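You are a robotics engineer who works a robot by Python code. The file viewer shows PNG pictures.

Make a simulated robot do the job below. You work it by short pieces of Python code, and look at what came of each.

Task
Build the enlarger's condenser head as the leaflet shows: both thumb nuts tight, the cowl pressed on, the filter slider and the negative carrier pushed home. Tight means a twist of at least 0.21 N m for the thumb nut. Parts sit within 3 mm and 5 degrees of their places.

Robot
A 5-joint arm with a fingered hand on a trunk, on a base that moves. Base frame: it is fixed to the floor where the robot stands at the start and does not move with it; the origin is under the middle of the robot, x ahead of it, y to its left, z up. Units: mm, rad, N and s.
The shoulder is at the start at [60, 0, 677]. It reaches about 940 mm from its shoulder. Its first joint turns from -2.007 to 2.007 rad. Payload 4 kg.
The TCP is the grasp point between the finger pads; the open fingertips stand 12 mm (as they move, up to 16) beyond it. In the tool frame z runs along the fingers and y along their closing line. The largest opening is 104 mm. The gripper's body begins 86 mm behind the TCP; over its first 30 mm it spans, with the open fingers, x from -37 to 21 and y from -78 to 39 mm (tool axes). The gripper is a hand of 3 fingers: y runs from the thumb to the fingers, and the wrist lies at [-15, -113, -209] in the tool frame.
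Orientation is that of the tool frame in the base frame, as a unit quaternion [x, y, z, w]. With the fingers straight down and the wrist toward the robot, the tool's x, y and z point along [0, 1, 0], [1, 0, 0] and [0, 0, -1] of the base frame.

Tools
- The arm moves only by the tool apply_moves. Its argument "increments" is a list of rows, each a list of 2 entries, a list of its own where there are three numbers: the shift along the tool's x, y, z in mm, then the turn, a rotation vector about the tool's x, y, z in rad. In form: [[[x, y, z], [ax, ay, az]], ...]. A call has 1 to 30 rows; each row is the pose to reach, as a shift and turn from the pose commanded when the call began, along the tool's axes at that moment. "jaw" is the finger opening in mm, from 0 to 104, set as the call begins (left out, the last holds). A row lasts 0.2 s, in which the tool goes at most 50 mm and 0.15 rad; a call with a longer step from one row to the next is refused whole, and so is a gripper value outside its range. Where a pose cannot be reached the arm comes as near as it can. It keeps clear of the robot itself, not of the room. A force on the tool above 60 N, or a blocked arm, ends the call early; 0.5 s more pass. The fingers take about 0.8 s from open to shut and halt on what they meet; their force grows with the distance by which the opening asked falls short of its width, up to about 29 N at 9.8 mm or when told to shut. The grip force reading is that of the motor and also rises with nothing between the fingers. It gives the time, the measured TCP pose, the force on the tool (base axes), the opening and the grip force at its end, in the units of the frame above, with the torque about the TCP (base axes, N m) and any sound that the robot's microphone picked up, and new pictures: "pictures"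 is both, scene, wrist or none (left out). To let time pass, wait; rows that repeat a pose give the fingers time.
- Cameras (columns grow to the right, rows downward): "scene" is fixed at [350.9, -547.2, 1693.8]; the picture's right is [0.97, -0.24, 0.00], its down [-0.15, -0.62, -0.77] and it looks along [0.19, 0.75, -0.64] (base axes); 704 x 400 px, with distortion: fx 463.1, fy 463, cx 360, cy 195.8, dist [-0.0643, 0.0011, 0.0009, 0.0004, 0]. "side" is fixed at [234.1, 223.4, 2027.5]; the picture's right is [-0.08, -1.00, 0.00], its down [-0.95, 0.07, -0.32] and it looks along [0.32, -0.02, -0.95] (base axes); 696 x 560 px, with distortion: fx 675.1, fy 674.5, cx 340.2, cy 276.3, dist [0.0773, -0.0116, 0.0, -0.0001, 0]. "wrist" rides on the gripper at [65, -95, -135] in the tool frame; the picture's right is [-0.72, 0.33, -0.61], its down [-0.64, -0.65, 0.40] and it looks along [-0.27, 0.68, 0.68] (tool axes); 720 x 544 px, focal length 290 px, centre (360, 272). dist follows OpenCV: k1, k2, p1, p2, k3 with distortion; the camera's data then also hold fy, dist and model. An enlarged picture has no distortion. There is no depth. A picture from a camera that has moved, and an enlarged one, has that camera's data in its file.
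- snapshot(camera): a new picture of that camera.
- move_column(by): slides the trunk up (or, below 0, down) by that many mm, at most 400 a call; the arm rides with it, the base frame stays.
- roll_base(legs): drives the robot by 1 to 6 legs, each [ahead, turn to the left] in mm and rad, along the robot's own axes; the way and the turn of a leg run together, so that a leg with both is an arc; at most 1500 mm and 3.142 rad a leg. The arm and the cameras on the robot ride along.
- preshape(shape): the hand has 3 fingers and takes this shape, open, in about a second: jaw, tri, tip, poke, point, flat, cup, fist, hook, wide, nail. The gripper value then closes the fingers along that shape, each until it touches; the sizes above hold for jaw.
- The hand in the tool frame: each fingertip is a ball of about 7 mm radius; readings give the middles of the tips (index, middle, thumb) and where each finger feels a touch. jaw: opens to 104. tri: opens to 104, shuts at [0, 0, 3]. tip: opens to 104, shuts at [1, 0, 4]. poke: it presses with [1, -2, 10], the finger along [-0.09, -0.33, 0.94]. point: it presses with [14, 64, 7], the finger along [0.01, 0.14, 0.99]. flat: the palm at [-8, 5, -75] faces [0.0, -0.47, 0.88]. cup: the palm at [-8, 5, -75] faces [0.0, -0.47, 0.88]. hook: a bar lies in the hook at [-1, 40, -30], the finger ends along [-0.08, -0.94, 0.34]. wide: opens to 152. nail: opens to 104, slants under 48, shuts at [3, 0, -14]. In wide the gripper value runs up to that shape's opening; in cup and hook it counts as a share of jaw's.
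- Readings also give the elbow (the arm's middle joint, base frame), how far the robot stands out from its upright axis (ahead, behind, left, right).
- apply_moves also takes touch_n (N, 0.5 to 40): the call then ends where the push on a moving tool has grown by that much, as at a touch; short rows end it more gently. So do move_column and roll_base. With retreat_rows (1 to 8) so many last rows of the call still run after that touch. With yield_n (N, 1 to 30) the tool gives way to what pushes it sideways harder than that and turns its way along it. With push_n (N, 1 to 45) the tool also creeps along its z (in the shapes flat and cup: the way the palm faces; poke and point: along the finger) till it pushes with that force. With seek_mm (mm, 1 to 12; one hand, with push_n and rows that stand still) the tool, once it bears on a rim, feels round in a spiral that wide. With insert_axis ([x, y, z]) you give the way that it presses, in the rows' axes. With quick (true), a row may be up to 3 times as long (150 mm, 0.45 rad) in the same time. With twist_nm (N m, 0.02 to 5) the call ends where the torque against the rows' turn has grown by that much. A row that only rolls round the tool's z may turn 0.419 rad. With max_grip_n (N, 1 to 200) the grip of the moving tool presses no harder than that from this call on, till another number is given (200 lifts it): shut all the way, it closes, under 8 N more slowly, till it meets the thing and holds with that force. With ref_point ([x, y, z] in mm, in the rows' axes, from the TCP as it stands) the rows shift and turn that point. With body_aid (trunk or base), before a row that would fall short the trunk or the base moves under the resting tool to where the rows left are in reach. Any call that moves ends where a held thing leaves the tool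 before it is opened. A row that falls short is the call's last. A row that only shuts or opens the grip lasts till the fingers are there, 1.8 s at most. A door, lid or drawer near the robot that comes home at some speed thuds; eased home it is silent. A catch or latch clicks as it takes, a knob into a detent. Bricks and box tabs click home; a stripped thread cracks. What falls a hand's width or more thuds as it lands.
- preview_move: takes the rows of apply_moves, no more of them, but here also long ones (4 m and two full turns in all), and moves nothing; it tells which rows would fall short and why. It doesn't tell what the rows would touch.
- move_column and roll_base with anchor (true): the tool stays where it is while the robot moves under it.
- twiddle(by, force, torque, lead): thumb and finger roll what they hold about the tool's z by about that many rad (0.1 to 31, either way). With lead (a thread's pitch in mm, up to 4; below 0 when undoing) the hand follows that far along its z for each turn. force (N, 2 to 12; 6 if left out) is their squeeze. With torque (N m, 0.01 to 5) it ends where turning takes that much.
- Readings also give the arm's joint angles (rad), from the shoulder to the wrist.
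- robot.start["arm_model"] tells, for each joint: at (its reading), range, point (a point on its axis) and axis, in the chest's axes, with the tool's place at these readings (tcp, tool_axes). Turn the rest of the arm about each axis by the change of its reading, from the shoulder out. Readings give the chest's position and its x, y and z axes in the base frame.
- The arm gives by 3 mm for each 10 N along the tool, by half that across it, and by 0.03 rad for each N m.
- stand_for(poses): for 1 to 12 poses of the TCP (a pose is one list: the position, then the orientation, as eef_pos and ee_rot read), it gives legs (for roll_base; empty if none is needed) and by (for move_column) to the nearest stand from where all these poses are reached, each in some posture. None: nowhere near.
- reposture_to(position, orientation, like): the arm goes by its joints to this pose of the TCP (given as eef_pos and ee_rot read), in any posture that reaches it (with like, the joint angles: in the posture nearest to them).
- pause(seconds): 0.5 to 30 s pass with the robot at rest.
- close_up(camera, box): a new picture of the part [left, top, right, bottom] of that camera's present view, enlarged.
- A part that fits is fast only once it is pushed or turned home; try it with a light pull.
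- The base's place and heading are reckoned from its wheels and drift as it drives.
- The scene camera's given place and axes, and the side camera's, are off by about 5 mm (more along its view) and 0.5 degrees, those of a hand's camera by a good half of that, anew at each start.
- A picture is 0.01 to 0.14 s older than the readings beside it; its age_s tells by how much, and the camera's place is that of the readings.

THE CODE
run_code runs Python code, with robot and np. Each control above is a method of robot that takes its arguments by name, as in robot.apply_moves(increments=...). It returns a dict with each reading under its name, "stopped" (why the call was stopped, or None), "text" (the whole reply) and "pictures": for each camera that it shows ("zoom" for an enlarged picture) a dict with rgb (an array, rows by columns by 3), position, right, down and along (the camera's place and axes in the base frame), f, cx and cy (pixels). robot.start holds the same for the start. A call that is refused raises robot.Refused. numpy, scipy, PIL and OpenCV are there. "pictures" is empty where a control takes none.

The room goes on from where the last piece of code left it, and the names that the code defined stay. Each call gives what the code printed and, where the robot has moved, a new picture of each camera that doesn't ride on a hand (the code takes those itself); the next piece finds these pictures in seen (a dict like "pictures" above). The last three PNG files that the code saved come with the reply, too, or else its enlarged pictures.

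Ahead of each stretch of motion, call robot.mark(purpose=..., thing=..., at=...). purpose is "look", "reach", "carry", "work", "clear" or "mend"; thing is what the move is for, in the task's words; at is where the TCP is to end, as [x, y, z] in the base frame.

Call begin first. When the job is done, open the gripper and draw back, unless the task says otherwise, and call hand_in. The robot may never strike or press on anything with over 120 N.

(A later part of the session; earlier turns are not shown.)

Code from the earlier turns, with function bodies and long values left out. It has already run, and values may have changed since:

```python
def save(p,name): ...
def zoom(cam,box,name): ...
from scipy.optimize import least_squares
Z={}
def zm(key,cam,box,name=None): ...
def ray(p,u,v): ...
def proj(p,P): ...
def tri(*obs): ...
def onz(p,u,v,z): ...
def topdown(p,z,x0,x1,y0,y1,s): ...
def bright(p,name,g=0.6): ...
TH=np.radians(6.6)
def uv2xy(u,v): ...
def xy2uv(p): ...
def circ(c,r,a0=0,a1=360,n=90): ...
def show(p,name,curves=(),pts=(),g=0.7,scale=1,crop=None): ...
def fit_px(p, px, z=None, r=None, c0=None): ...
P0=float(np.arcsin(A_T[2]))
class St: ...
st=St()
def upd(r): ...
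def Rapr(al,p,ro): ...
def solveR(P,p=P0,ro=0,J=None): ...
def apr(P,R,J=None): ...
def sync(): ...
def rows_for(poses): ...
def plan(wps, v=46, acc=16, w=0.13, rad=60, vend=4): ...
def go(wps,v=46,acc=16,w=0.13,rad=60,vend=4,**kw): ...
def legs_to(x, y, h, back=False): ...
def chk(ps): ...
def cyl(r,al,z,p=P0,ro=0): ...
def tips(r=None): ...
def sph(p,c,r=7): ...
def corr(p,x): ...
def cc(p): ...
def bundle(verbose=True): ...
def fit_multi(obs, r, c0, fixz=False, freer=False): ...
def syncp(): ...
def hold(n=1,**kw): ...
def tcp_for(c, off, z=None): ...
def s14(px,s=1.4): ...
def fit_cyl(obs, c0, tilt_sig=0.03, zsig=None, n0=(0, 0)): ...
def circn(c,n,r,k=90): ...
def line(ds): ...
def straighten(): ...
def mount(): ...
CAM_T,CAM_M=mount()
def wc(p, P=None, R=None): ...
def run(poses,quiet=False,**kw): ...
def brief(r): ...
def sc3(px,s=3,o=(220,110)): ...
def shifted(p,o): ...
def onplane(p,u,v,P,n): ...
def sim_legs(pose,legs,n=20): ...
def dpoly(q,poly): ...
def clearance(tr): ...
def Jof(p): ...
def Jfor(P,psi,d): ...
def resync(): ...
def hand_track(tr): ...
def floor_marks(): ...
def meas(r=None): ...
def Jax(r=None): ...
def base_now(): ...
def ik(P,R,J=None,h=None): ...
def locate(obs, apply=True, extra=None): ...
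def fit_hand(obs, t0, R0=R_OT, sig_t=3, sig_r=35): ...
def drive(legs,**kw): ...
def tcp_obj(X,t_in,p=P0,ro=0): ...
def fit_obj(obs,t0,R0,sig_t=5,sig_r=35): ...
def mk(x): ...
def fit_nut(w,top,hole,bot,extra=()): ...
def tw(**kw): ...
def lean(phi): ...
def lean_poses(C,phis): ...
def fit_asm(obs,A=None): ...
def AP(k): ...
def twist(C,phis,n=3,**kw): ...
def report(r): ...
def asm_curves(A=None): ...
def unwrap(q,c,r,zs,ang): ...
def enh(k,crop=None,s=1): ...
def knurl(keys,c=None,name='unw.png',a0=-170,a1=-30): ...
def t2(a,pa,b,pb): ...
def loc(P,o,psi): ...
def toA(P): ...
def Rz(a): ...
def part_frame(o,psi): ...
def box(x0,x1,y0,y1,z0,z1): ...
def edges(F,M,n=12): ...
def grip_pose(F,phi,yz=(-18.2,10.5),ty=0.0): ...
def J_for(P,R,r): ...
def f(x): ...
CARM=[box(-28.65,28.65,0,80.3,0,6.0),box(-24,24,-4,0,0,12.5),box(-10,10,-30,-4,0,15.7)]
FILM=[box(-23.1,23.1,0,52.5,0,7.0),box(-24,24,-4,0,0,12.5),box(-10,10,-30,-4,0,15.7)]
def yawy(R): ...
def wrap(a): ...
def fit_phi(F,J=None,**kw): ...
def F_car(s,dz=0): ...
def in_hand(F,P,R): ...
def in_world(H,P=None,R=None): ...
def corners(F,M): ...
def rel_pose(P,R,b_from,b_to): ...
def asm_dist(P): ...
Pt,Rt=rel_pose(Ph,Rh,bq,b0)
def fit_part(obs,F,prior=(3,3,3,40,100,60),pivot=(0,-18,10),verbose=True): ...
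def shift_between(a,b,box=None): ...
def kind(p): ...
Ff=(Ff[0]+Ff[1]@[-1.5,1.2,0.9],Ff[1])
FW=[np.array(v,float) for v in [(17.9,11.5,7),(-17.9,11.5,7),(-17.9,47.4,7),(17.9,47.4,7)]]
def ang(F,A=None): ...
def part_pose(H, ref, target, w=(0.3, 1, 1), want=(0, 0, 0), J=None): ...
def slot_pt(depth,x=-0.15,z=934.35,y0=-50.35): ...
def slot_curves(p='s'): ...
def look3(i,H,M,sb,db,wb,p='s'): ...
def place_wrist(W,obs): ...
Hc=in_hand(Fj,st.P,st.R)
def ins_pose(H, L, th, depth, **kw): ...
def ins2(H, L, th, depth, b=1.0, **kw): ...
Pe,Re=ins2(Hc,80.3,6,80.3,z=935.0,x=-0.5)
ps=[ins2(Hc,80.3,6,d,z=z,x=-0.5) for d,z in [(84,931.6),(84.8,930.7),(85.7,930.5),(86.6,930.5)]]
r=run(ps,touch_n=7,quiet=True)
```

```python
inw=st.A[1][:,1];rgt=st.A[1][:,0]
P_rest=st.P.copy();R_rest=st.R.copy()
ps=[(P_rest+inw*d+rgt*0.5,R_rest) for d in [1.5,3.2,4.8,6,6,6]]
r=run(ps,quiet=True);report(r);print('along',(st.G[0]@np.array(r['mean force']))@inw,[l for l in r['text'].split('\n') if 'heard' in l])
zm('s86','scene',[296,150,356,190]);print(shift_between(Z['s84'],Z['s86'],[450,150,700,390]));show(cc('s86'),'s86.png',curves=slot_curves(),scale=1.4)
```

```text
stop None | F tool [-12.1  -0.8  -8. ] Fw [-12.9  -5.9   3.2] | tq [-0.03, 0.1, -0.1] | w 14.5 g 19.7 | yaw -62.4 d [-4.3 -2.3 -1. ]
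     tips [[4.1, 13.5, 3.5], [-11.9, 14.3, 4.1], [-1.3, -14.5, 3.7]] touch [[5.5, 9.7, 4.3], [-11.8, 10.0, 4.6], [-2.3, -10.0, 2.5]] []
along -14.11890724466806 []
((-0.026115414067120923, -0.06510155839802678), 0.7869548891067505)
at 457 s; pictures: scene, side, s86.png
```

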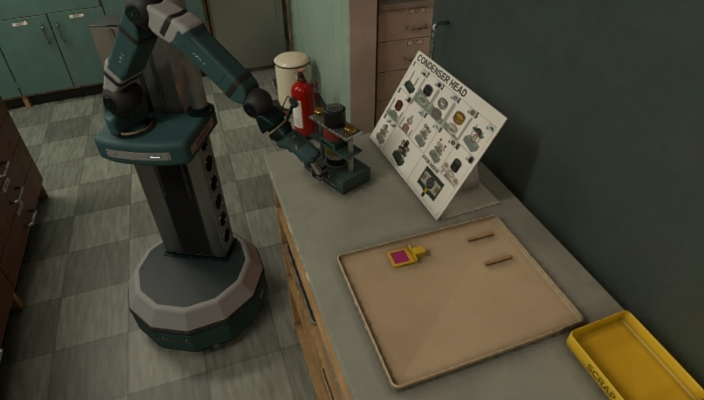

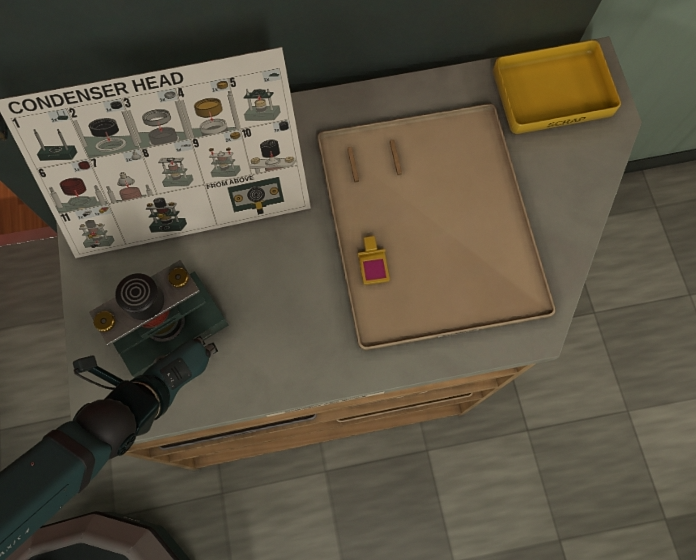

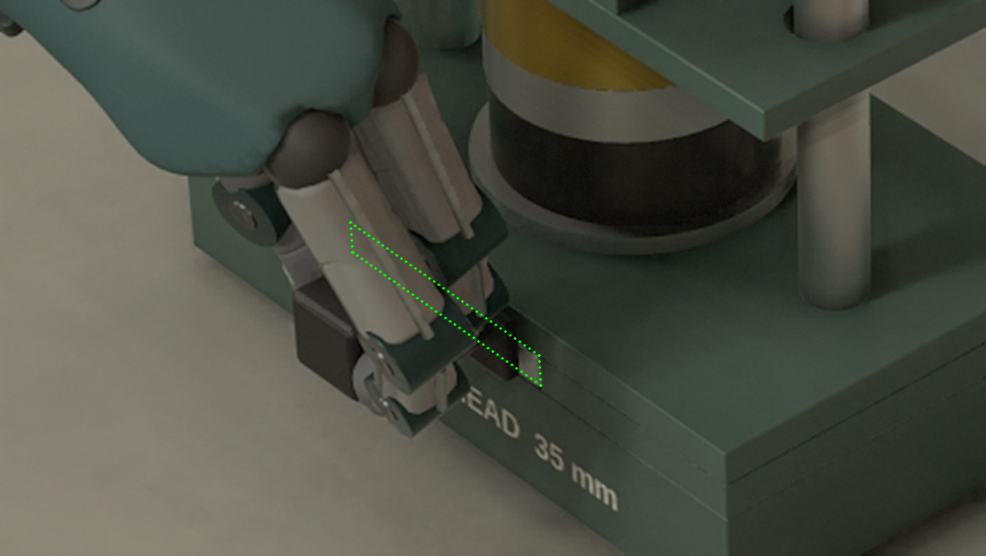

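```python
robot.mark(purpose='clear',thing='negative carrier',at=(P_rest-inw*60+[0,0,50]).tolist())
Pu=P_rest-inw*1.8+[0,0,1.2]
r=run([(P_rest+inw*2+[0,0,0.5],R_rest),(Pu,R_rest)],quiet=True);report(r)
b0=base_now()
JF=np.r_[uv2xy([62,400])[:2],Jax()[2]]
sF=least_squares(lambda x:Jof(sim_legs(b0,[x])[-1])-JF[:2],[420,0.8]);trF=sim_legs(b0,[sF.x],30);bF=trF[-1]
print(sF.x,xy2uv(bF),np.degrees(bF[2]-TH),clearance(trF))
tip0=Ff[0]+Ff[1]@[21,-21,9];print(xy2uv(tip0),xy2uv(Ff[0]))
PT=np.array([14,63,0.0])
def tcp_at(X,t_in,p,ro,J):
    P=np.array(X,float)
    for i in range(5): R=solveR(P,p,ro,J=J);P=np.array(X,float)-R@t_in
    return P,R
PhF,RhF=tcp_at(tip0+[0,0,75],PT,P0,0,JF);Pt,Rt=rel_pose(PhF,RhF,bF,b0);print(xy2uv(PhF),xy2uv(Pt),np.linalg.norm((Pt-Jax())[:2]))
print(np.round([xy2uv(rel_pose(PhF,RhF,bF,b)[0]) for b in trF[::5]]))
```

```text
stop None | F tool [-3.3  0.6  0.3] Fw [-2.3 -2.  -1.5] | tq [-0.02, 0.1, -0.04] | w 14.0 g 19.8 | yaw -62.3 d [ 0.4 -0.  -3.4]
     tips [[5.8, 14.7, 4.8], [-10.7, 13.5, 4.3], [0.1, -14.9, 3.1]] touch [[6.7, 11.1, 5.0], [-10.5, 9.9, 4.0], [0.7, -10.4, 3.1]] []
Traceback (most recent call last):
  File "code168", line 6, in <module>
    JF=np.r_[uv2xy([62,400])[:2],Jax()[2]]
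             ~~~~~^^^^^^^^^^
TypeError: uv2xy() missing 1 required positional argument: 'v'
at 458 s; pictures: scene, side
```

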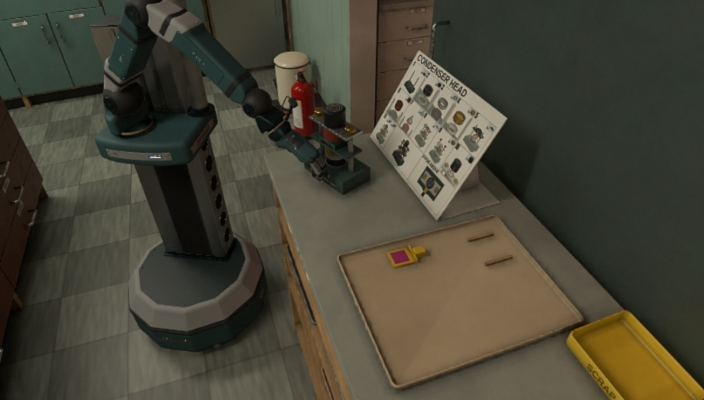

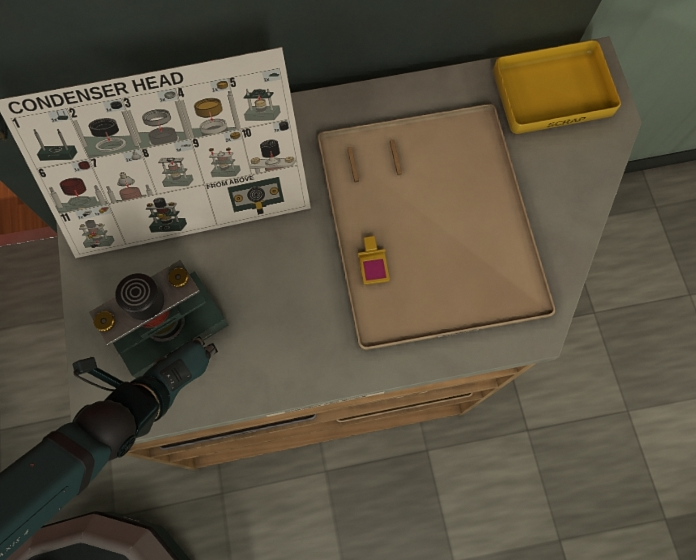

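```python
JF=np.r_[np.array(uv2xy(62,400))[:2],Jax()[2]]
sF=least_squares(lambda x:Jof(sim_legs(b0,[x])[-1])-JF[:2],[420,0.8]);trF=sim_legs(b0,[sF.x],30);bF=trF[-1]
print(sF.x,xy2uv(bF),np.degrees(bF[2]-TH),clearance(trF))
tip0=Ff[0]+Ff[1]@[21,-21,9];print(xy2uv(tip0),xy2uv(Ff[0]))
PT=np.array([14,63,0.0])
def tcp_at(X,t_in,p,ro,J=None):
    P=np.array(X,float)
    for i in range(5): R=solveR(P,p,ro,J=J);P=np.array(X,float)-R@t_in
    return P,R
PhF,RhF=tcp_at(tip0+[0,0,75],PT,P0,0,JF);Pt,Rt=rel_pose(PhF,RhF,bF,b0);print(xy2uv(PhF),xy2uv(Pt),np.linalg.norm((Pt-Jax())[:2]))
print(np.round([xy2uv(rel_pose(PhF,RhF,bF,b)[0]) for b in trF[::5]]))
al_,p_,ro_=apr(st.P,st.R)
ps=plan([list(st.P-inw*22+[0,0,22])+[p_,ro_],list(st.P-inw*90+[0,0,50])+[p_*0.5+P0*0.5,ro_*0.6],list(Pt)+[P0,0]],46,12,0.13,40,4);chk(ps);print(np.round([toA(p[0]) for p in ps]))
```

```text
[418.75   0.75] [ 45.55 457.72] -74.09097412205638 (374.27557536165267, 1156.1196344465707)
[675.16  77.61] [653.23  57.58]
[613.65  97.14] [256.83 214.51] 629.327583901745
[[267. 206.]
 [320. 170.]
 [376. 141.]
 [436. 118.]
 [499. 104.]
 [562.  97.]]
n 12 qmin [-1.26  0.35  1.61  0.15  0.  ] qmax [-0.77  0.48  1.82  0.41  0.55] True
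[[  -2.  -74.  953.]
 [  -2.  -89.  965.]
 [  -2. -116.  980.]
 [   1. -156.  993.]
 [  10. -198.  996.]
 [  22. -240.  995.]
 [  35. -282.  993.]
 [  46. -320.  992.]
 [  55. -350.  991.]
 [  61. -371.  991.]
 [  64. -384.  990.]
 [  65. -387.  990.]]
at 458 s; pictures: none, as the robot has not moved
```

```python
robot.mark(purpose='clear',thing='negative carrier',at=Pt.tolist())
r=run([(st.P,st.R)]*2+ps,jaw=34,quiet=True);report(r)
zm('s87','scene',[296,150,356,190]);show(cc('s87'),'s87.png',curves=edges((AP([-0.15,-50.35,931.0]),st.A[1]),CARM[1:]),scale=1.4)
zm('d87','side',[135,315,215,385]);show(cc('d87'),'d87.png',curves=edges((AP([-0.15,-50.35,931.0]),st.A[1]),CARM[1:]),scale=1.4)
```

```text
stop None | F tool [-0.6 -0.5 -0.5] Fw [-0.7  0.2  0.5] | tq [-0.01, 0.0, 0.03] | w 34.6 g 0.0 | yaw -66.3 d [ 0.7  0.6 -4.3]
     tips [[6.4, 23.7, 3.9], [-11.5, 24.2, 3.7], [0.1, -25.0, 3.1]] touch None []
at 463 s; pictures: scene, side, s87.png, d87.png
```

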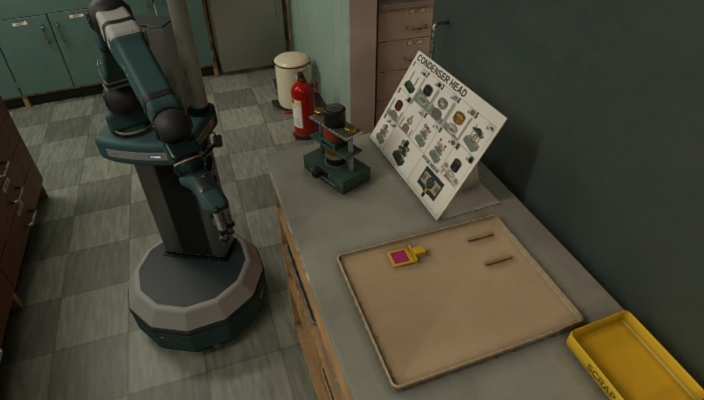

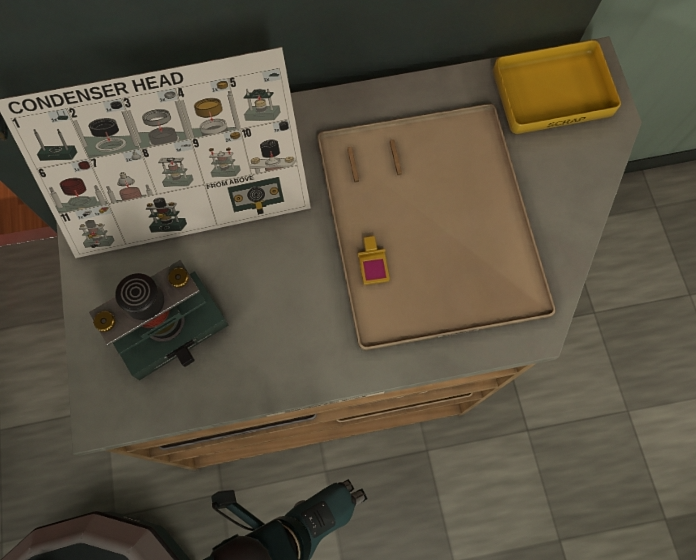

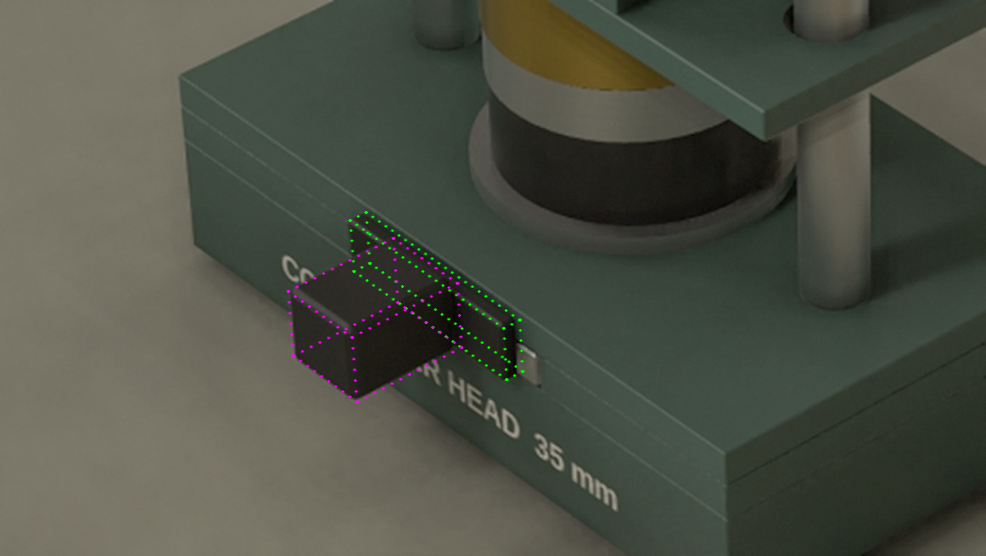

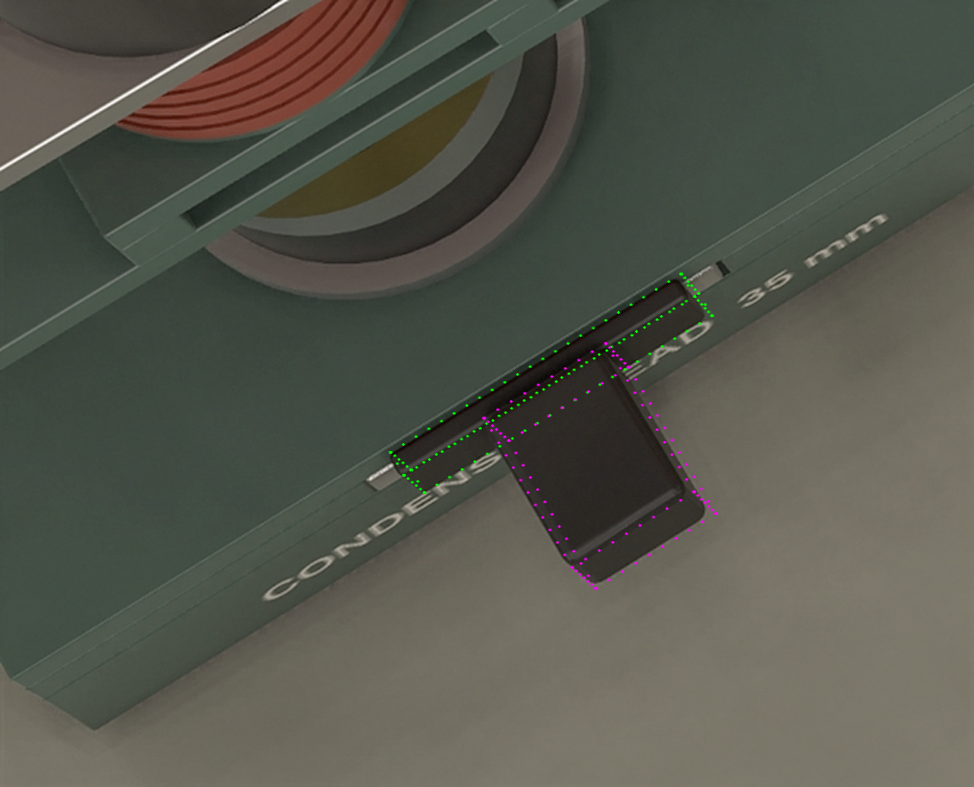

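```python
st.P[2]-=3.8
robot.mark(purpose='reach',thing='filter slider',at=PhF.tolist())
r=drive([[float(sF.x[0]),float(sF.x[1])]])
r=upd(robot.preshape(shape='point'));brief(r)
Z['w88']=robot.snapshot(camera='wrist')['pictures']['wrist']
show(wc('w88'),'w88.png',curves=edges(Ff,FILM),scale=1.4)
c_=proj(wc('w88'),Ff[0]+Ff[1]@[0,15,7])[0].astype(int);zm('w89','wrist',[int(c_[0]-100),int(c_[1]-76),int(c_[0]+100),int(c_[1]+76)]);show(wc('w89'),'w89.png',pts=[Ff[0]+Ff[1]@X for X in FW],scale=1.4)
```

```text
time_s 465.2 | eef_pos [604.9, 193.7, 987.2] | ft_force [0.5, 0.5, 0.5] | torque [0.0, -0.01, -0.04] | gripper_width 34.6 | grip_force 0.0 | fingertips [[6.4, 23.7, 3.9], [-11.5, 24.2, 3.7], [0.1, -25.0, 3.1]]
   > stops so far: 1
base uv [ 44.68 453.38] -73.69309492765213 meas-cmd [-0.17  1.56  0.9 ] [-0.03 -0.16  0.02]
time_s 466.8 | eef_pos [605.1, 193.8, 987.1] | ft_force [-0.3, -0.1, -0.2] | torque [0.0, -0.01, 0.0] | gripper_width 0.0 | grip_force 0.1 | fingertips [[14.0, 63.6, -1.1], [-10.5, -8.4, -52.0], [20.4, 33.2, -26.7]]
   > stops so far: 1
at 467 s; pictures: scene, side, w88.png, w89.png
```

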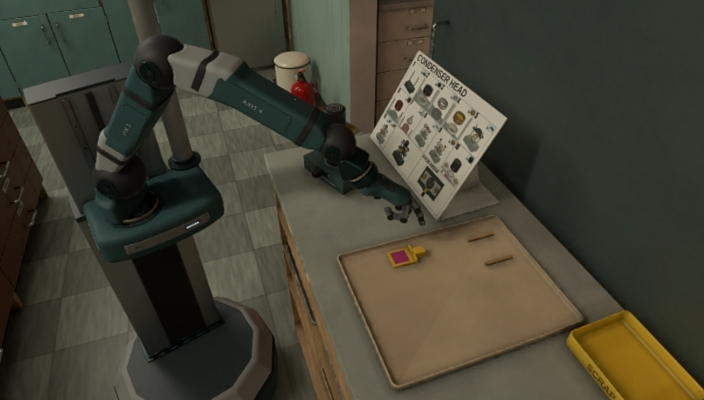

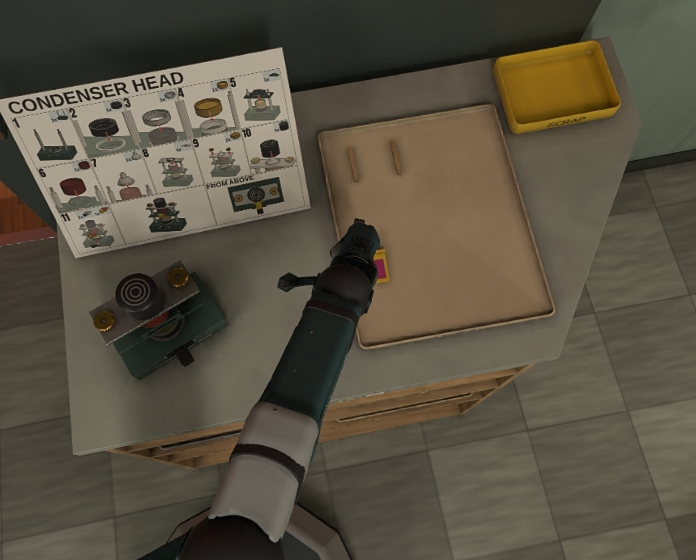

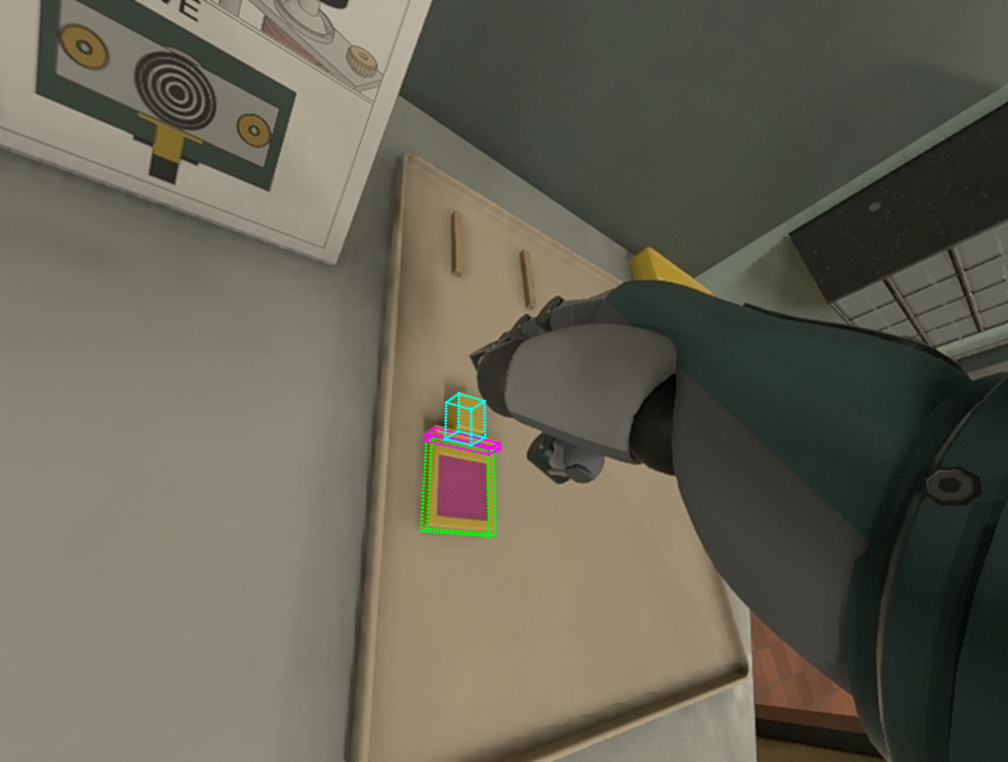

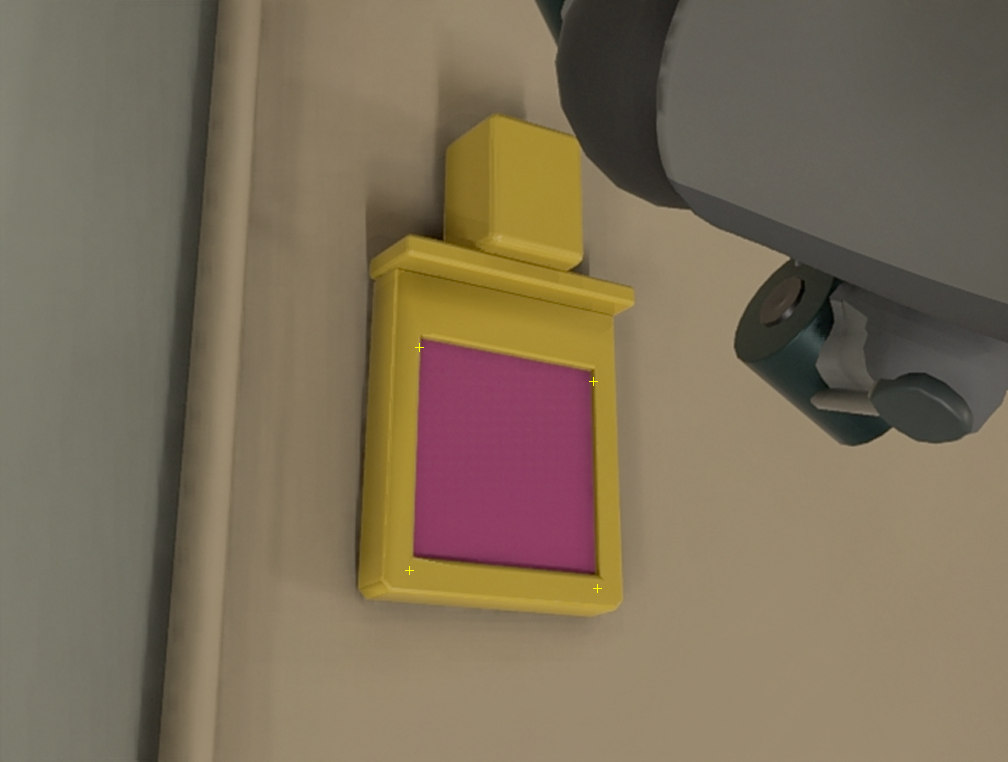

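```python
locate([(Z['w89'],Ff[0]+Ff[1]@X,s14([v])[0]) for X,v in zip(FW,[(421,335),(595,369),(601,577),(412,558)])])
def push_sim(path,y0,rho,mu=0.9,rb=6.7,state=(0,0,0)):
    x,y,th=state;out=[]
    for p in path:
        for it in range(3):
            c,s=np.cos(th),np.sin(th);R=np.array([[c,-s],[s,c]]);q=R.T@(p-[x,y])
            best=None
            for b in FILM:
                cp=np.clip(q,b[:2,0],b[:2,1]);dd=np.linalg.norm(q-cp)
                if best is None or dd<best[0]: best=(dd,cp)
            dd,cp=best
            if dd>=rb: break
            nrm=(cp-q)/dd;t=np.array([-nrm[1],nrm[0]]);r_=cp-[0,y0];k=np.array([-r_[1],r_[0]])
            M=np.eye(2)+np.outer(k,k)/rho**2
            vp=R.T@(p-prev) if (it==0 and out) else nrm
            vp=vp*(rb-dd)/max(vp@nrm,0.05*np.linalg.norm(vp))
            f=np.linalg.solve(M,vp)
            if abs(f@t)>mu*(f@nrm):
                f=nrm+mu*np.sign(f@t)*t;f*= (rb-dd)/((M@f)@nrm)
            w=k@f/rho**2;v=f+w*np.array([y0,0]);x,y=np.array([x,y])+R@v;th+=w
        prev=p;out.append((x,y,th,*q))
    return np.array(out)
def arc(Rp,deg,p0=(17,-19),h0=180,step=0.4):
    n=int(Rp*np.radians(deg)/step);a=np.radians(h0)-np.linspace(0,np.radians(deg),n)
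    return np.array(p0)+np.cumsum(step*np.c_[np.cos(a),np.sin(a)],0)
for Rp,deg in [(50,120),(60,120),(70,115),(80,110)]:
    for y0,rho in [(4,22),(4,30),(11,24),(11,32),(11,38)]:
        o=push_sim(arc(Rp,deg),y0,rho);print(Rp,deg,y0,rho,'turn',np.round(np.degrees(o[[len(o)//2,-1],2])),'contact',np.round(o[-1,3:],1),'origin uv',np.round(xy2uv(Ff[0]+Ff[1]@[o[-1,0],o[-1,1],0])))
```

```text
locate [-1.74  0.12 -0.44  0.21  0.04 -3.47] res mm [ 0.   0.1  0.   0.1 -0.2 -0.1  0.1 -0. ]
G yaw deg -1.37671779604793 t [-11.04 -12.04   0.  ] tool yaw -23.297685053260192 base uv [ 44.22 454.25]
50 120 4 22 turn [ -60. -106.] contact [ 16.7 -10.7] origin uv [584.  49.]
50 120 4 30 turn [-39. -46.] contact [ 16.7 -10.7] origin uv [577.  31.]
50 120 11 24 turn [ -56. -105.] contact [ 16.7 -10.7] origin uv [584.  49.]
50 120 11 32 turn [-40. -57.] contact [ 16.7 -10.7] origin uv [577.  35.]
50 120 11 38 turn [-31. -35.] contact [ 16.7 -10.7] origin uv [578.  27.]
60 120 4 22 turn [ -75. -143.] contact [ 16.7 -10.7] origin uv [580.  46.]
60 120 4 30 turn [-49. -75.] contact [ 16.7 -10.7] origin uv [562.  33.]
60 120 11 24 turn [ -71. -138.] contact [ 16.7 -10.7] origin uv [578.  46.]
60 120 11 32 turn [-51. -88.] contact [ 16.7 -10.7] origin uv [564.  37.]
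60 120 11 38 turn [-40. -55.] contact [ 16.7 -10.7] origin uv [561.  26.]
70 115 4 22 turn [ -85. -164.] contact [ 16.7 -11.5] origin uv [578.  34.]
70 115 4 30 turn [-57. -98.] contact [ 16.7 -10.7] origin uv [556.  29.]
70 115 11 24 turn [ -80. -156.] contact [ 16.7 -10.8] origin uv [575.  34.]
70 115 11 32 turn [ -58. -109.] contact [ 16.7 -10.7] origin uv [559.  31.]
70 115 11 38 turn [-46. -78.] contact [ 16.7 -10.7] origin uv [553.  23.]
80 110 4 22 turn [ -94. -167.] contact [ 16.7 -28.2] origin uv [588.  25.]
80 110 4 30 turn [ -64. -117.] contact [ 16.7 -10.7] origin uv [554.  21.]
80 110 11 24 turn [ -88. -161.] contact [ 16.7 -23.1] origin uv [580.  26.]
80 110 11 32 turn [ -65. -125.] contact [ 16.7 -10.7] origin uv [556.  22.]
80 110 11 38 turn [-51. -93.] contact [ 16.7 -10.7] origin uv [547.  16.]
at 467 s; pictures: none, as the robot has not moved
```

```python
PT=np.array([14.0,63.6,-1.1]);ZP=916.2
def pw(q,F,z=ZP): X=F[0]+F[1]@[q[0],q[1],0];X[2]=z;return X
path1=np.vstack([np.c_[np.arange(22,17,-0.4),np.full(13,-23.)],arc(70,62,p0=(17,-23))])
def samp(path,step):
    s_=np.r_[0,np.cumsum(np.linalg.norm(np.diff(path,axis=0),axis=1))];n_=max(3,int(s_[-1]/step)+2)
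    w_=np.r_[0.55,np.ones(n_-2),0.45];u=np.cumsum(w_)/w_.sum()*s_[-1]
    return np.c_[np.interp(u,s_,path[:,0]),np.interp(u,s_,path[:,1])]
Ff0=Ff
ps=[tcp_at(pw((22,-23),Ff0,ZP+h),PT,P0,0) for h in [62,40,20,7,1.5]]+[tcp_at(pw(q,Ff0),PT,P0,0) for q in samp(path1,8)]
chk(ps)
robot.mark(purpose='work',thing='filter slider',at=ps[-1][0].tolist())
r=run(ps[:5],quiet=True);report(r)
if not r.get('touch'):
    r=run(ps[5:],quiet=True);report(r)
zm('s90','scene',[365,232,435,292]);show(cc('s90'),'s90.png',curves=[sph(cc('s90'),st.P+st.R@PT,7)],scale=1.4)
c_=proj(wc(robot.snapshot(camera='wrist')['pictures']['wrist']),Ff[0]+Ff[1]@[-10,15,7])[0].astype(int);zm('w90','wrist',[int(c_[0]-110),int(c_[1]-83),int(c_[0]+110),int(c_[1]+83)]);show(wc('w90'),'w90.png',scale=1.4)
```

```text
n 17 qmin [-0.77  0.49  1.62  0.24 -0.  ] qmax [-0.66  0.6   1.68  0.38 -0.  ] True
stop None | F tool [ 0.  -0.   0.2] Fw [ 0.   0.  -0.2] | tq [0.01, 0.01, -0.02] | w 96.0 g 0.2 | yaw -23.2 d [ 1.9  0.3 -0.1]
     tips [[14.9, 61.9, -0.4], [-10.4, -7.0, -56.5], [17.7, 30.1, -27.6]] touch None []
stop None | F tool [ 0.3 -0.4  0.7] Fw [-0.2  0.4 -0.7] | tq [0.01, 0.03, 0.02] | w 96.0 g 0.1 | yaw -29.4 d [-0.5 -0.   0.3]
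     tips [[13.9, 62.7, 0.0], [-10.4, -7.0, -56.5], [17.7, 30.1, -27.6]] touch None []
at 471 s; pictures: scene, side, s90.png, w90.png
```

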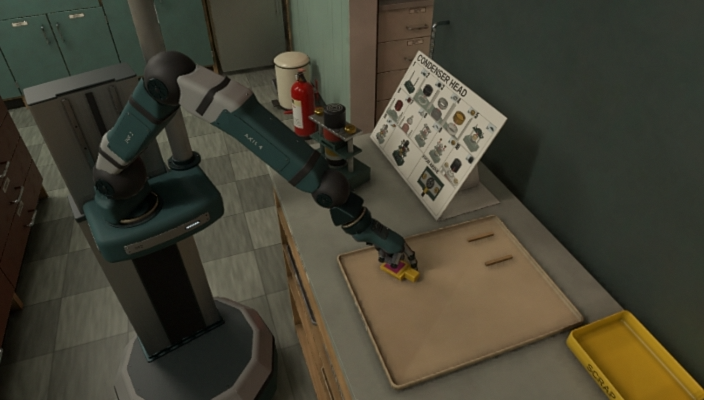

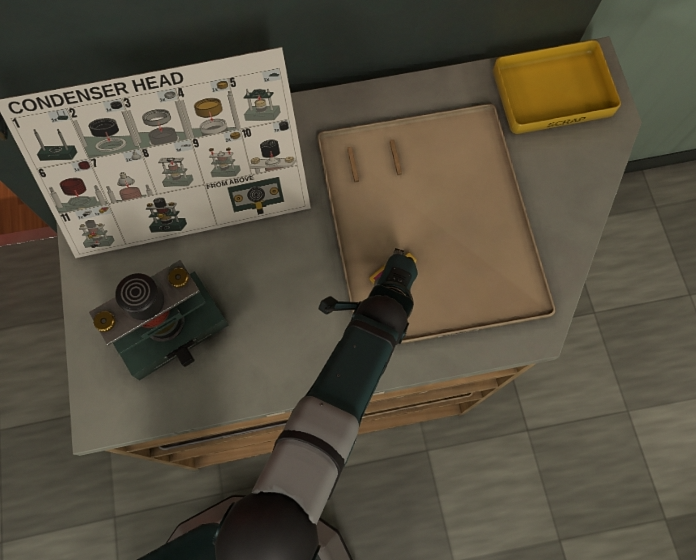

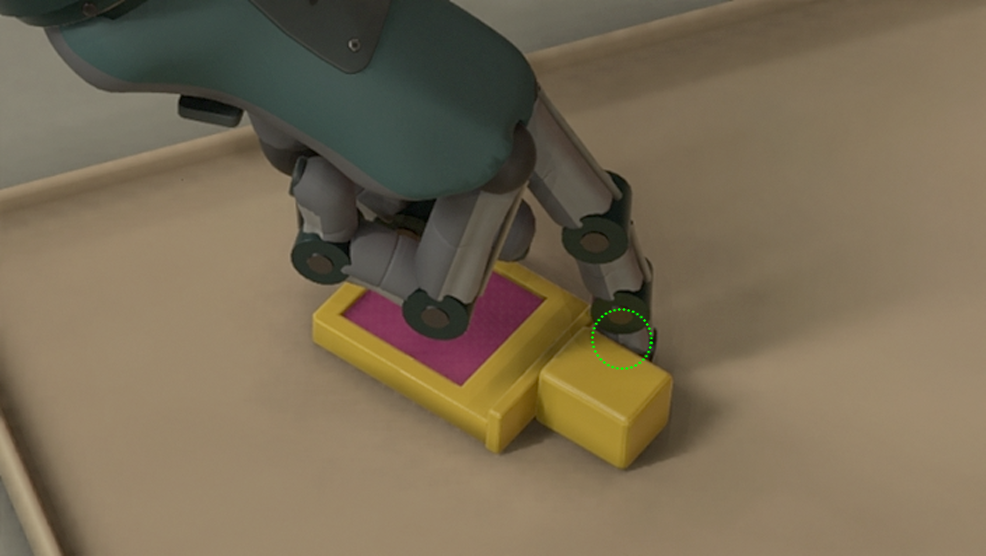

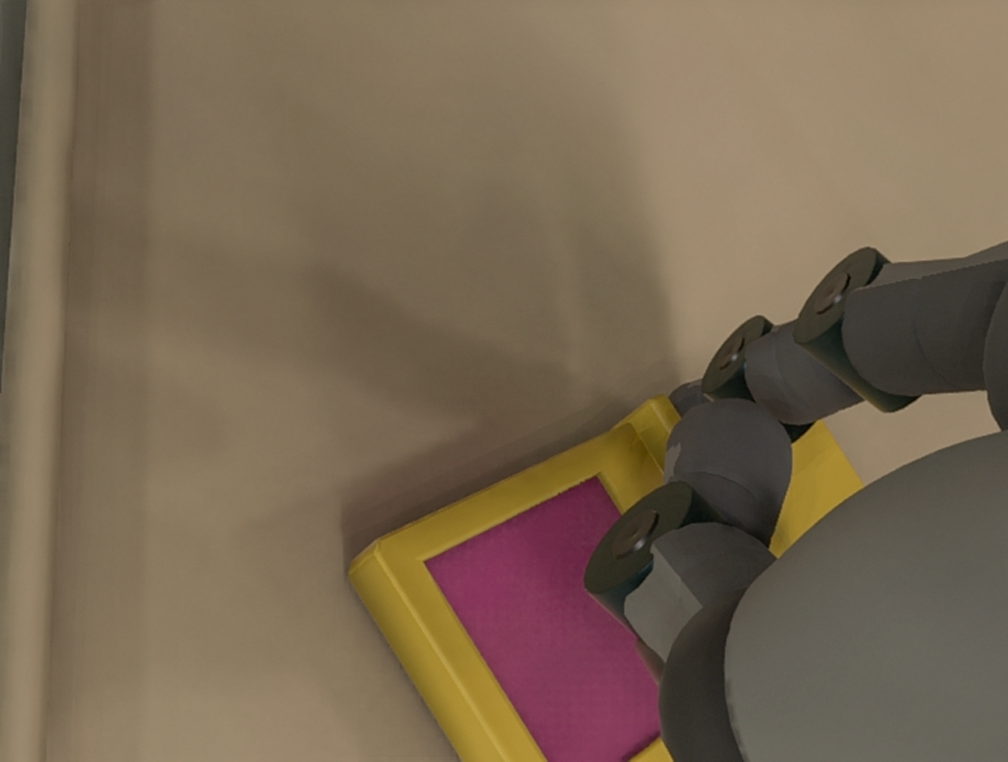

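```python
S=cc('s90')
FLAT=(60,60,0.3,1,1,3000)
F1=fit_part([(S,X,s14([v])[0]) for X,v in [(FW[0],(546,297)),(FW[1],(462,387)),(FW[2],(340,315))]]+[(wc('w90'),X,s14([v])[0]) for X,v in [(FW[0],(598,474)),(FW[3],(423,561))]],(Ff0[0],Rz(-0.9)@Ff0[1]),prior=FLAT,pivot=(0,20,7))
l1=Ff0[1].T@(F1[0]-Ff0[0]);th1=np.radians(ang(F1,Ff0[1])[2]);pq=F1[1].T@(st.P+st.R@PT-F1[0]);print(l1,np.degrees(th1),pq)
best=[]
for y0 in [0,5,10,15,20]:
    for rho in [24,27,30,33,36,39,42]:
        o=push_sim(path1,y0,rho)[-1];best.append((abs(o[2]-th1)*40+np.hypot(*(o[:2]-l1[:2])),y0,rho,np.round(o,1),np.degrees(o[2])))
best.sort(key=lambda b:b[0])
for b in best[:4]: print(b)
y0,rho=best[0][1:3]
p0=(Ff0[1].T@(st.P+st.R@PT-Ff0[0]))[:2]
def F_of(o): return (Ff0[0]+Ff0[1]@[o[0],o[1],0],Ff0[1]@Rz(o[2]))
for Rp in [65,75,85]:
  for off in [0,10,20]:
    pa=arc(Rp,110,p0=p0,h0=180+np.degrees(th1)+off);o=push_sim(pa,y0,rho,state=(l1[0],l1[1],th1))
    for i in range(20,len(o),5):
        if o[i,2]<np.radians(-115):
            try: ph_=fit_phi(F_of(o[i]),yz=(-18.2,10.2))
            except Exception: continue
            if ph_>12.5:
                print(Rp,off,'len',i*0.4,'turn',np.round(np.degrees(o[i,2])),'contact',np.round(o[i,3:],1),'knob uv',np.round(xy2uv(F_of(o[i])[0]+F_of(o[i])[1]@[0,-30,0])));break
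```

```text
shift [-52.4 -14.    0.3] rot deg (pitch,roll,yaw) [ 0.01  0.   -4.27] res [-0.   0.2 -0.   0.  -0.2  0.3  0.1 -0.9 -0.5 -0. ]
[-44.44  33.57   0.26] -55.840830525522804 [ 16.03 -11.14   9.84]
(np.float64(5.975028035590356), 10, 36, array([-40.7,  37.3,  -1. ,  16.7, -16.6]), np.float64(-54.852575671807095))
(np.float64(6.016990462488277), 15, 36, array([-40.1,  37. ,  -1. ,  16.7, -16.4]), np.float64(-56.55330850281329))
(np.float64(6.161220872730867), 20, 36, array([-40.1,  37. ,  -1. ,  16.7, -16.4]), np.float64(-56.72369868962808))
(np.float64(7.407234174043858), 5, 33, array([-39.7,  36.8,  -1. ,  16.7, -16.2]), np.float64(-58.17818629838348))
75 20 len 134.0 turn -146.0 contact [ 16.7 -10.7] knob uv [495.  18.]
85 0 len 150.0 turn -143.0 contact [ 16.7 -10.7] knob uv [488.  60.]
85 10 len 138.0 turn -147.0 contact [ 16.7 -10.7] knob uv [489.  29.]
85 20 len 134.0 turn -148.0 contact [ 16.7 -10.7] knob uv [492.   6.]
at 471 s; pictures: none, as the robot has not moved
```

```python
Ff0=F1
def poly(pts,step=0.4):
    pts=np.array(pts,float);s_=np.r_[0,np.cumsum(np.linalg.norm(np.diff(pts,axis=0),axis=1))];u=np.arange(0,s_[-1],step);return np.c_[np.interp(u,s_,pts[:,0]),np.interp(u,s_,pts[:,1])]
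pre=poly([(17,-11.5),(20,-16),(20,-26),(17,-27)])
for y0,rho in [(10,36),(10,32)]:
 for Rp in [65,75,85]:
  for off in [0,12,24]:
    pa=np.vstack([pre,arc(Rp,120,p0=(17,-27),h0=180+off)]);o=push_sim(pa,y0,rho)
    for i in range(60,len(o),4):
        if o[i,2]<np.radians(-60):
            try: ph_=fit_phi(F_of(o[i]),yz=(-18.2,10.2))
            except Exception: continue
            if ph_>12.5:
                print(rho,Rp,off,'len',round(i*0.4),'deg',round(np.degrees((i-len(pre))*0.4/Rp)),'turn',np.round(np.degrees(o[i,2])),'contact',np.round(o[i,3:],1),'knob uv',np.round(xy2uv(F_of(o[i])[0]+F_of(o[i])[1]@[0,-30,0])));break
```

```text
36 65 0 len 142 deg 109 turn -86.0 contact [ 16.7 -17. ] knob uv [529.  48.]
36 65 12 len 133 deg 100 turn -88.0 contact [ 16.7 -16.9] knob uv [527.  19.]
36 65 24 len 133 deg 100 turn -90.0 contact [ 16.7 -16.7] knob uv [527.  -1.]
36 75 0 len 136 deg 90 turn -88.0 contact [ 16.7 -16.8] knob uv [523.  32.]
36 75 12 len 133 deg 87 turn -90.0 contact [ 16.7 -16.6] knob uv [523.   8.]
36 75 24 len 134 deg 88 turn -91.0 contact [ 16.7 -16.6] knob uv [524. -12.]
36 85 0 len 134 deg 78 turn -89.0 contact [ 16.7 -16.6] knob uv [520.  22.]
36 85 12 len 133 deg 77 turn -90.0 contact [ 16.7 -16.6] knob uv [521.  -1.]
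36 85 24 len 138 deg 80 turn -92.0 contact [ 16.7 -17.1] knob uv [521. -20.]
32 65 0 len 123 deg 92 turn -87.0 contact [ 16.7 -16.9] knob uv [535.  31.]
32 65 12 len 118 deg 88 turn -88.0 contact [ 16.7 -16.8] knob uv [536.   8.]
32 65 24 len 120 deg 89 turn -90.0 contact [ 16.7 -16.7] knob uv [536.  -9.]
32 75 0 len 120 deg 77 turn -88.0 contact [ 16.7 -16.8] knob uv [533.  19.]
32 75 12 len 118 deg 76 turn -89.0 contact [ 16.7 -16.8] knob uv [534.  -1.]
32 75 24 len 123 deg 80 turn -91.0 contact [ 16.7 -17.8] knob uv [534. -17.]
32 85 0 len 120 deg 68 turn -89.0 contact [ 16.7 -16.7] knob uv [531.  12.]
32 85 12 len 120 deg 68 turn -90.0 contact [ 16.7 -16.7] knob uv [532.  -8.]
32 85 24 len 130 deg 75 turn -91.0 contact [ 16.7 -28.6] knob uv [538. -18.]
at 471 s; pictures: none, as the robot has not moved
```

```python
path2=np.vstack([pre,arc(65,90,p0=(17,-27),h0=186)])
qs=np.vstack([[(19.5,-15.5),(20,-24)],samp(path2[len(pre)-8:],9)])
ps=[tcp_at(pw(q,Ff0),PT,P0,0) for q in qs];chk(ps)
robot.mark(purpose='work',thing='filter slider',at=ps[-1][0].tolist())
r=run(ps,quiet=True);report(r)
o=push_sim(path2,10,35)[-1];Fp=F_of(o);print(np.degrees(o[2]))
zm('s91','scene',[355,245,425,305]);show(cc('s91'),'s91.png',curves=[sph(cc('s91'),st.P+st.R@PT,7)]+edges(Fp,FILM[:1]),scale=1.4)
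c_=proj(wc(robot.snapshot(camera='wrist')['pictures']['wrist']),Fp[0]+Fp[1]@[0,15,7])[0].astype(int);zm('w91','wrist',[int(c_[0]-110),int(c_[1]-83),int(c_[0]+110),int(c_[1]+83)]);show(wc('w91'),'w91.png',scale=1.4)
```

```text
n 15 qmin [-0.66  0.42  1.62  0.13 -0.  ] qmax [-0.58  0.61  1.94  0.27 -0.  ] True
stop None | F tool [-0.1 -0.3 -0.6] Fw [-0.3  0.1  0.6] | tq [0.0, 0.02, -0.02] | w 96.0 g 0.0 | yaw -33.9 d [-0.7 -0.2 -0.6]
     tips [[13.9, 62.7, 0.0], [-10.4, -7.0, -56.5], [17.7, 30.1, -27.6]] touch [[17.6, 58.7, -5.3], None, None] []
-79.40969429554865
at 474 s; pictures: scene, side, s91.png, w91.png
```

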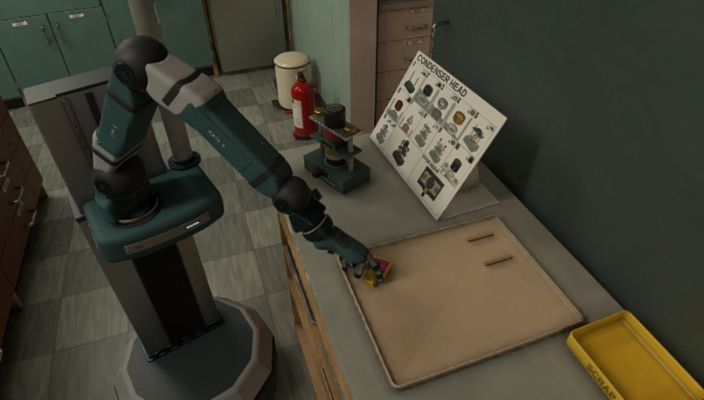

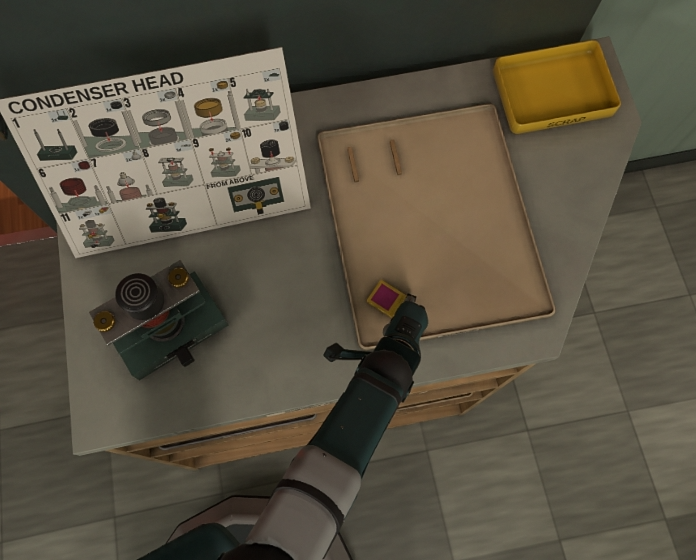

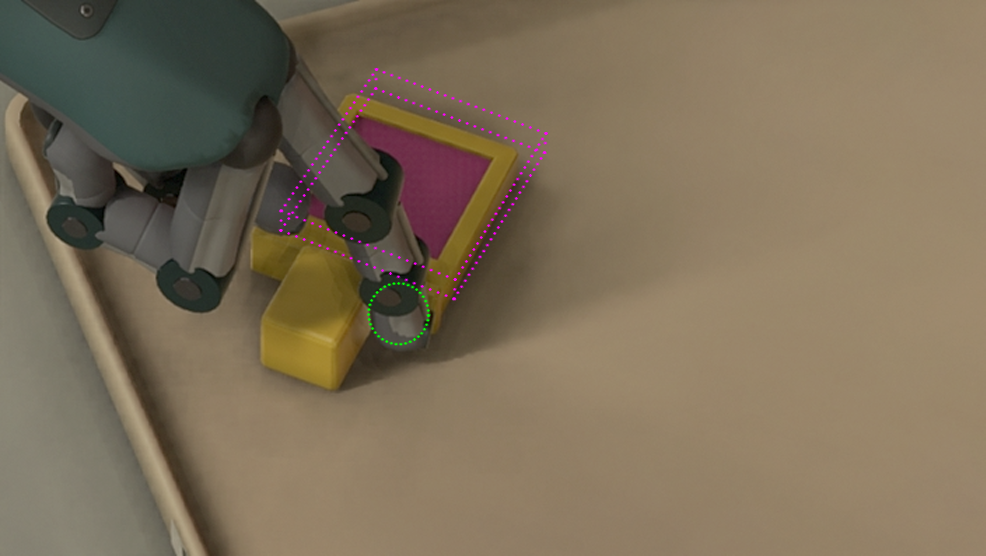

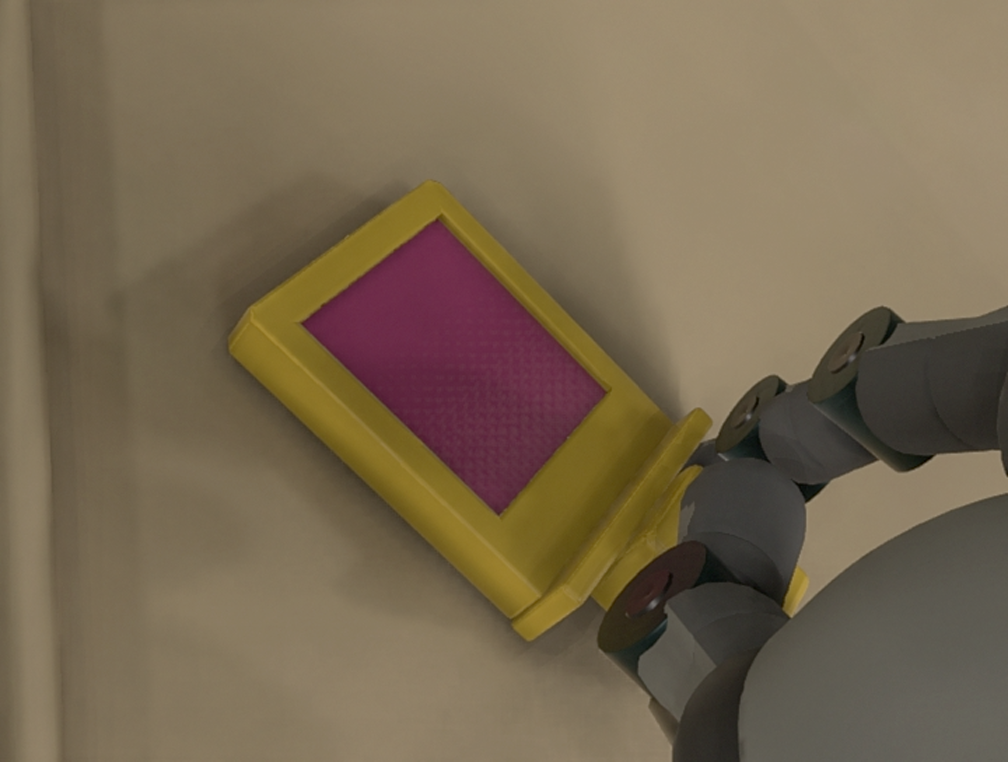

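```python
zm('d91','side',[355,270,425,326]);show(cc('d91'),'d91.png',scale=1.4)
ow=[(wc('w91'),X,s14([v])[0]) for X,v in zip(FW,[(611,389),(501,517),(300,323),(440,214)])]
os_=[(cc('s91'),X,s14([v])[0]) for X,v in [(FW[3],(494,158)),(FW[2],(358,113))]]
F2=fit_part(ow+os_,Fp,prior=(60,60,3,100,100,3000),pivot=(0,20,7))
F2=fit_part(ow+os_,Fp,prior=FLAT,pivot=(0,20,7))
print('psi table',np.degrees(yawy(F2[1])-TH),'knob end',xy2uv(F2[0]+F2[1]@[0,-30,0]),'pusher',F2[1].T@(st.P+st.R@PT-F2[0]),'phi',fit_phi(F2,yz=(-18.2,10.2)))
show(cc('s91'),'s91.png',curves=edges(F2,FILM),pts=[uv for uv in [np.r_[np.array(uv2xy(u,v))[:2],917] for u in [480,490] for v in [0,30,60]]],scale=1.4)
```

```text
shift [-1.2 -8.3 -0.7] rot deg (pitch,roll,yaw) [0.08 0.8  3.28] res [-0.  -0.1 -0.   0.1  0.   0.3  0.   0.2  0.1 -0.1  0.3 -0.4]
shift [-1.3 -8.4 -0.5] rot deg (pitch,roll,yaw) [-0.    0.01  3.18] res [ 0.2 -0.3 -0.1  0.2 -0.1  0.4  0.2  0.1  0.  -0.3  0.2 -0.3]
psi table 45.32583177855606 knob end [529.89  10.08] pusher [ 16.38 -10.42  10.39] phi 3.586442571643291
at 474 s; pictures: d91.png, s91.png
```

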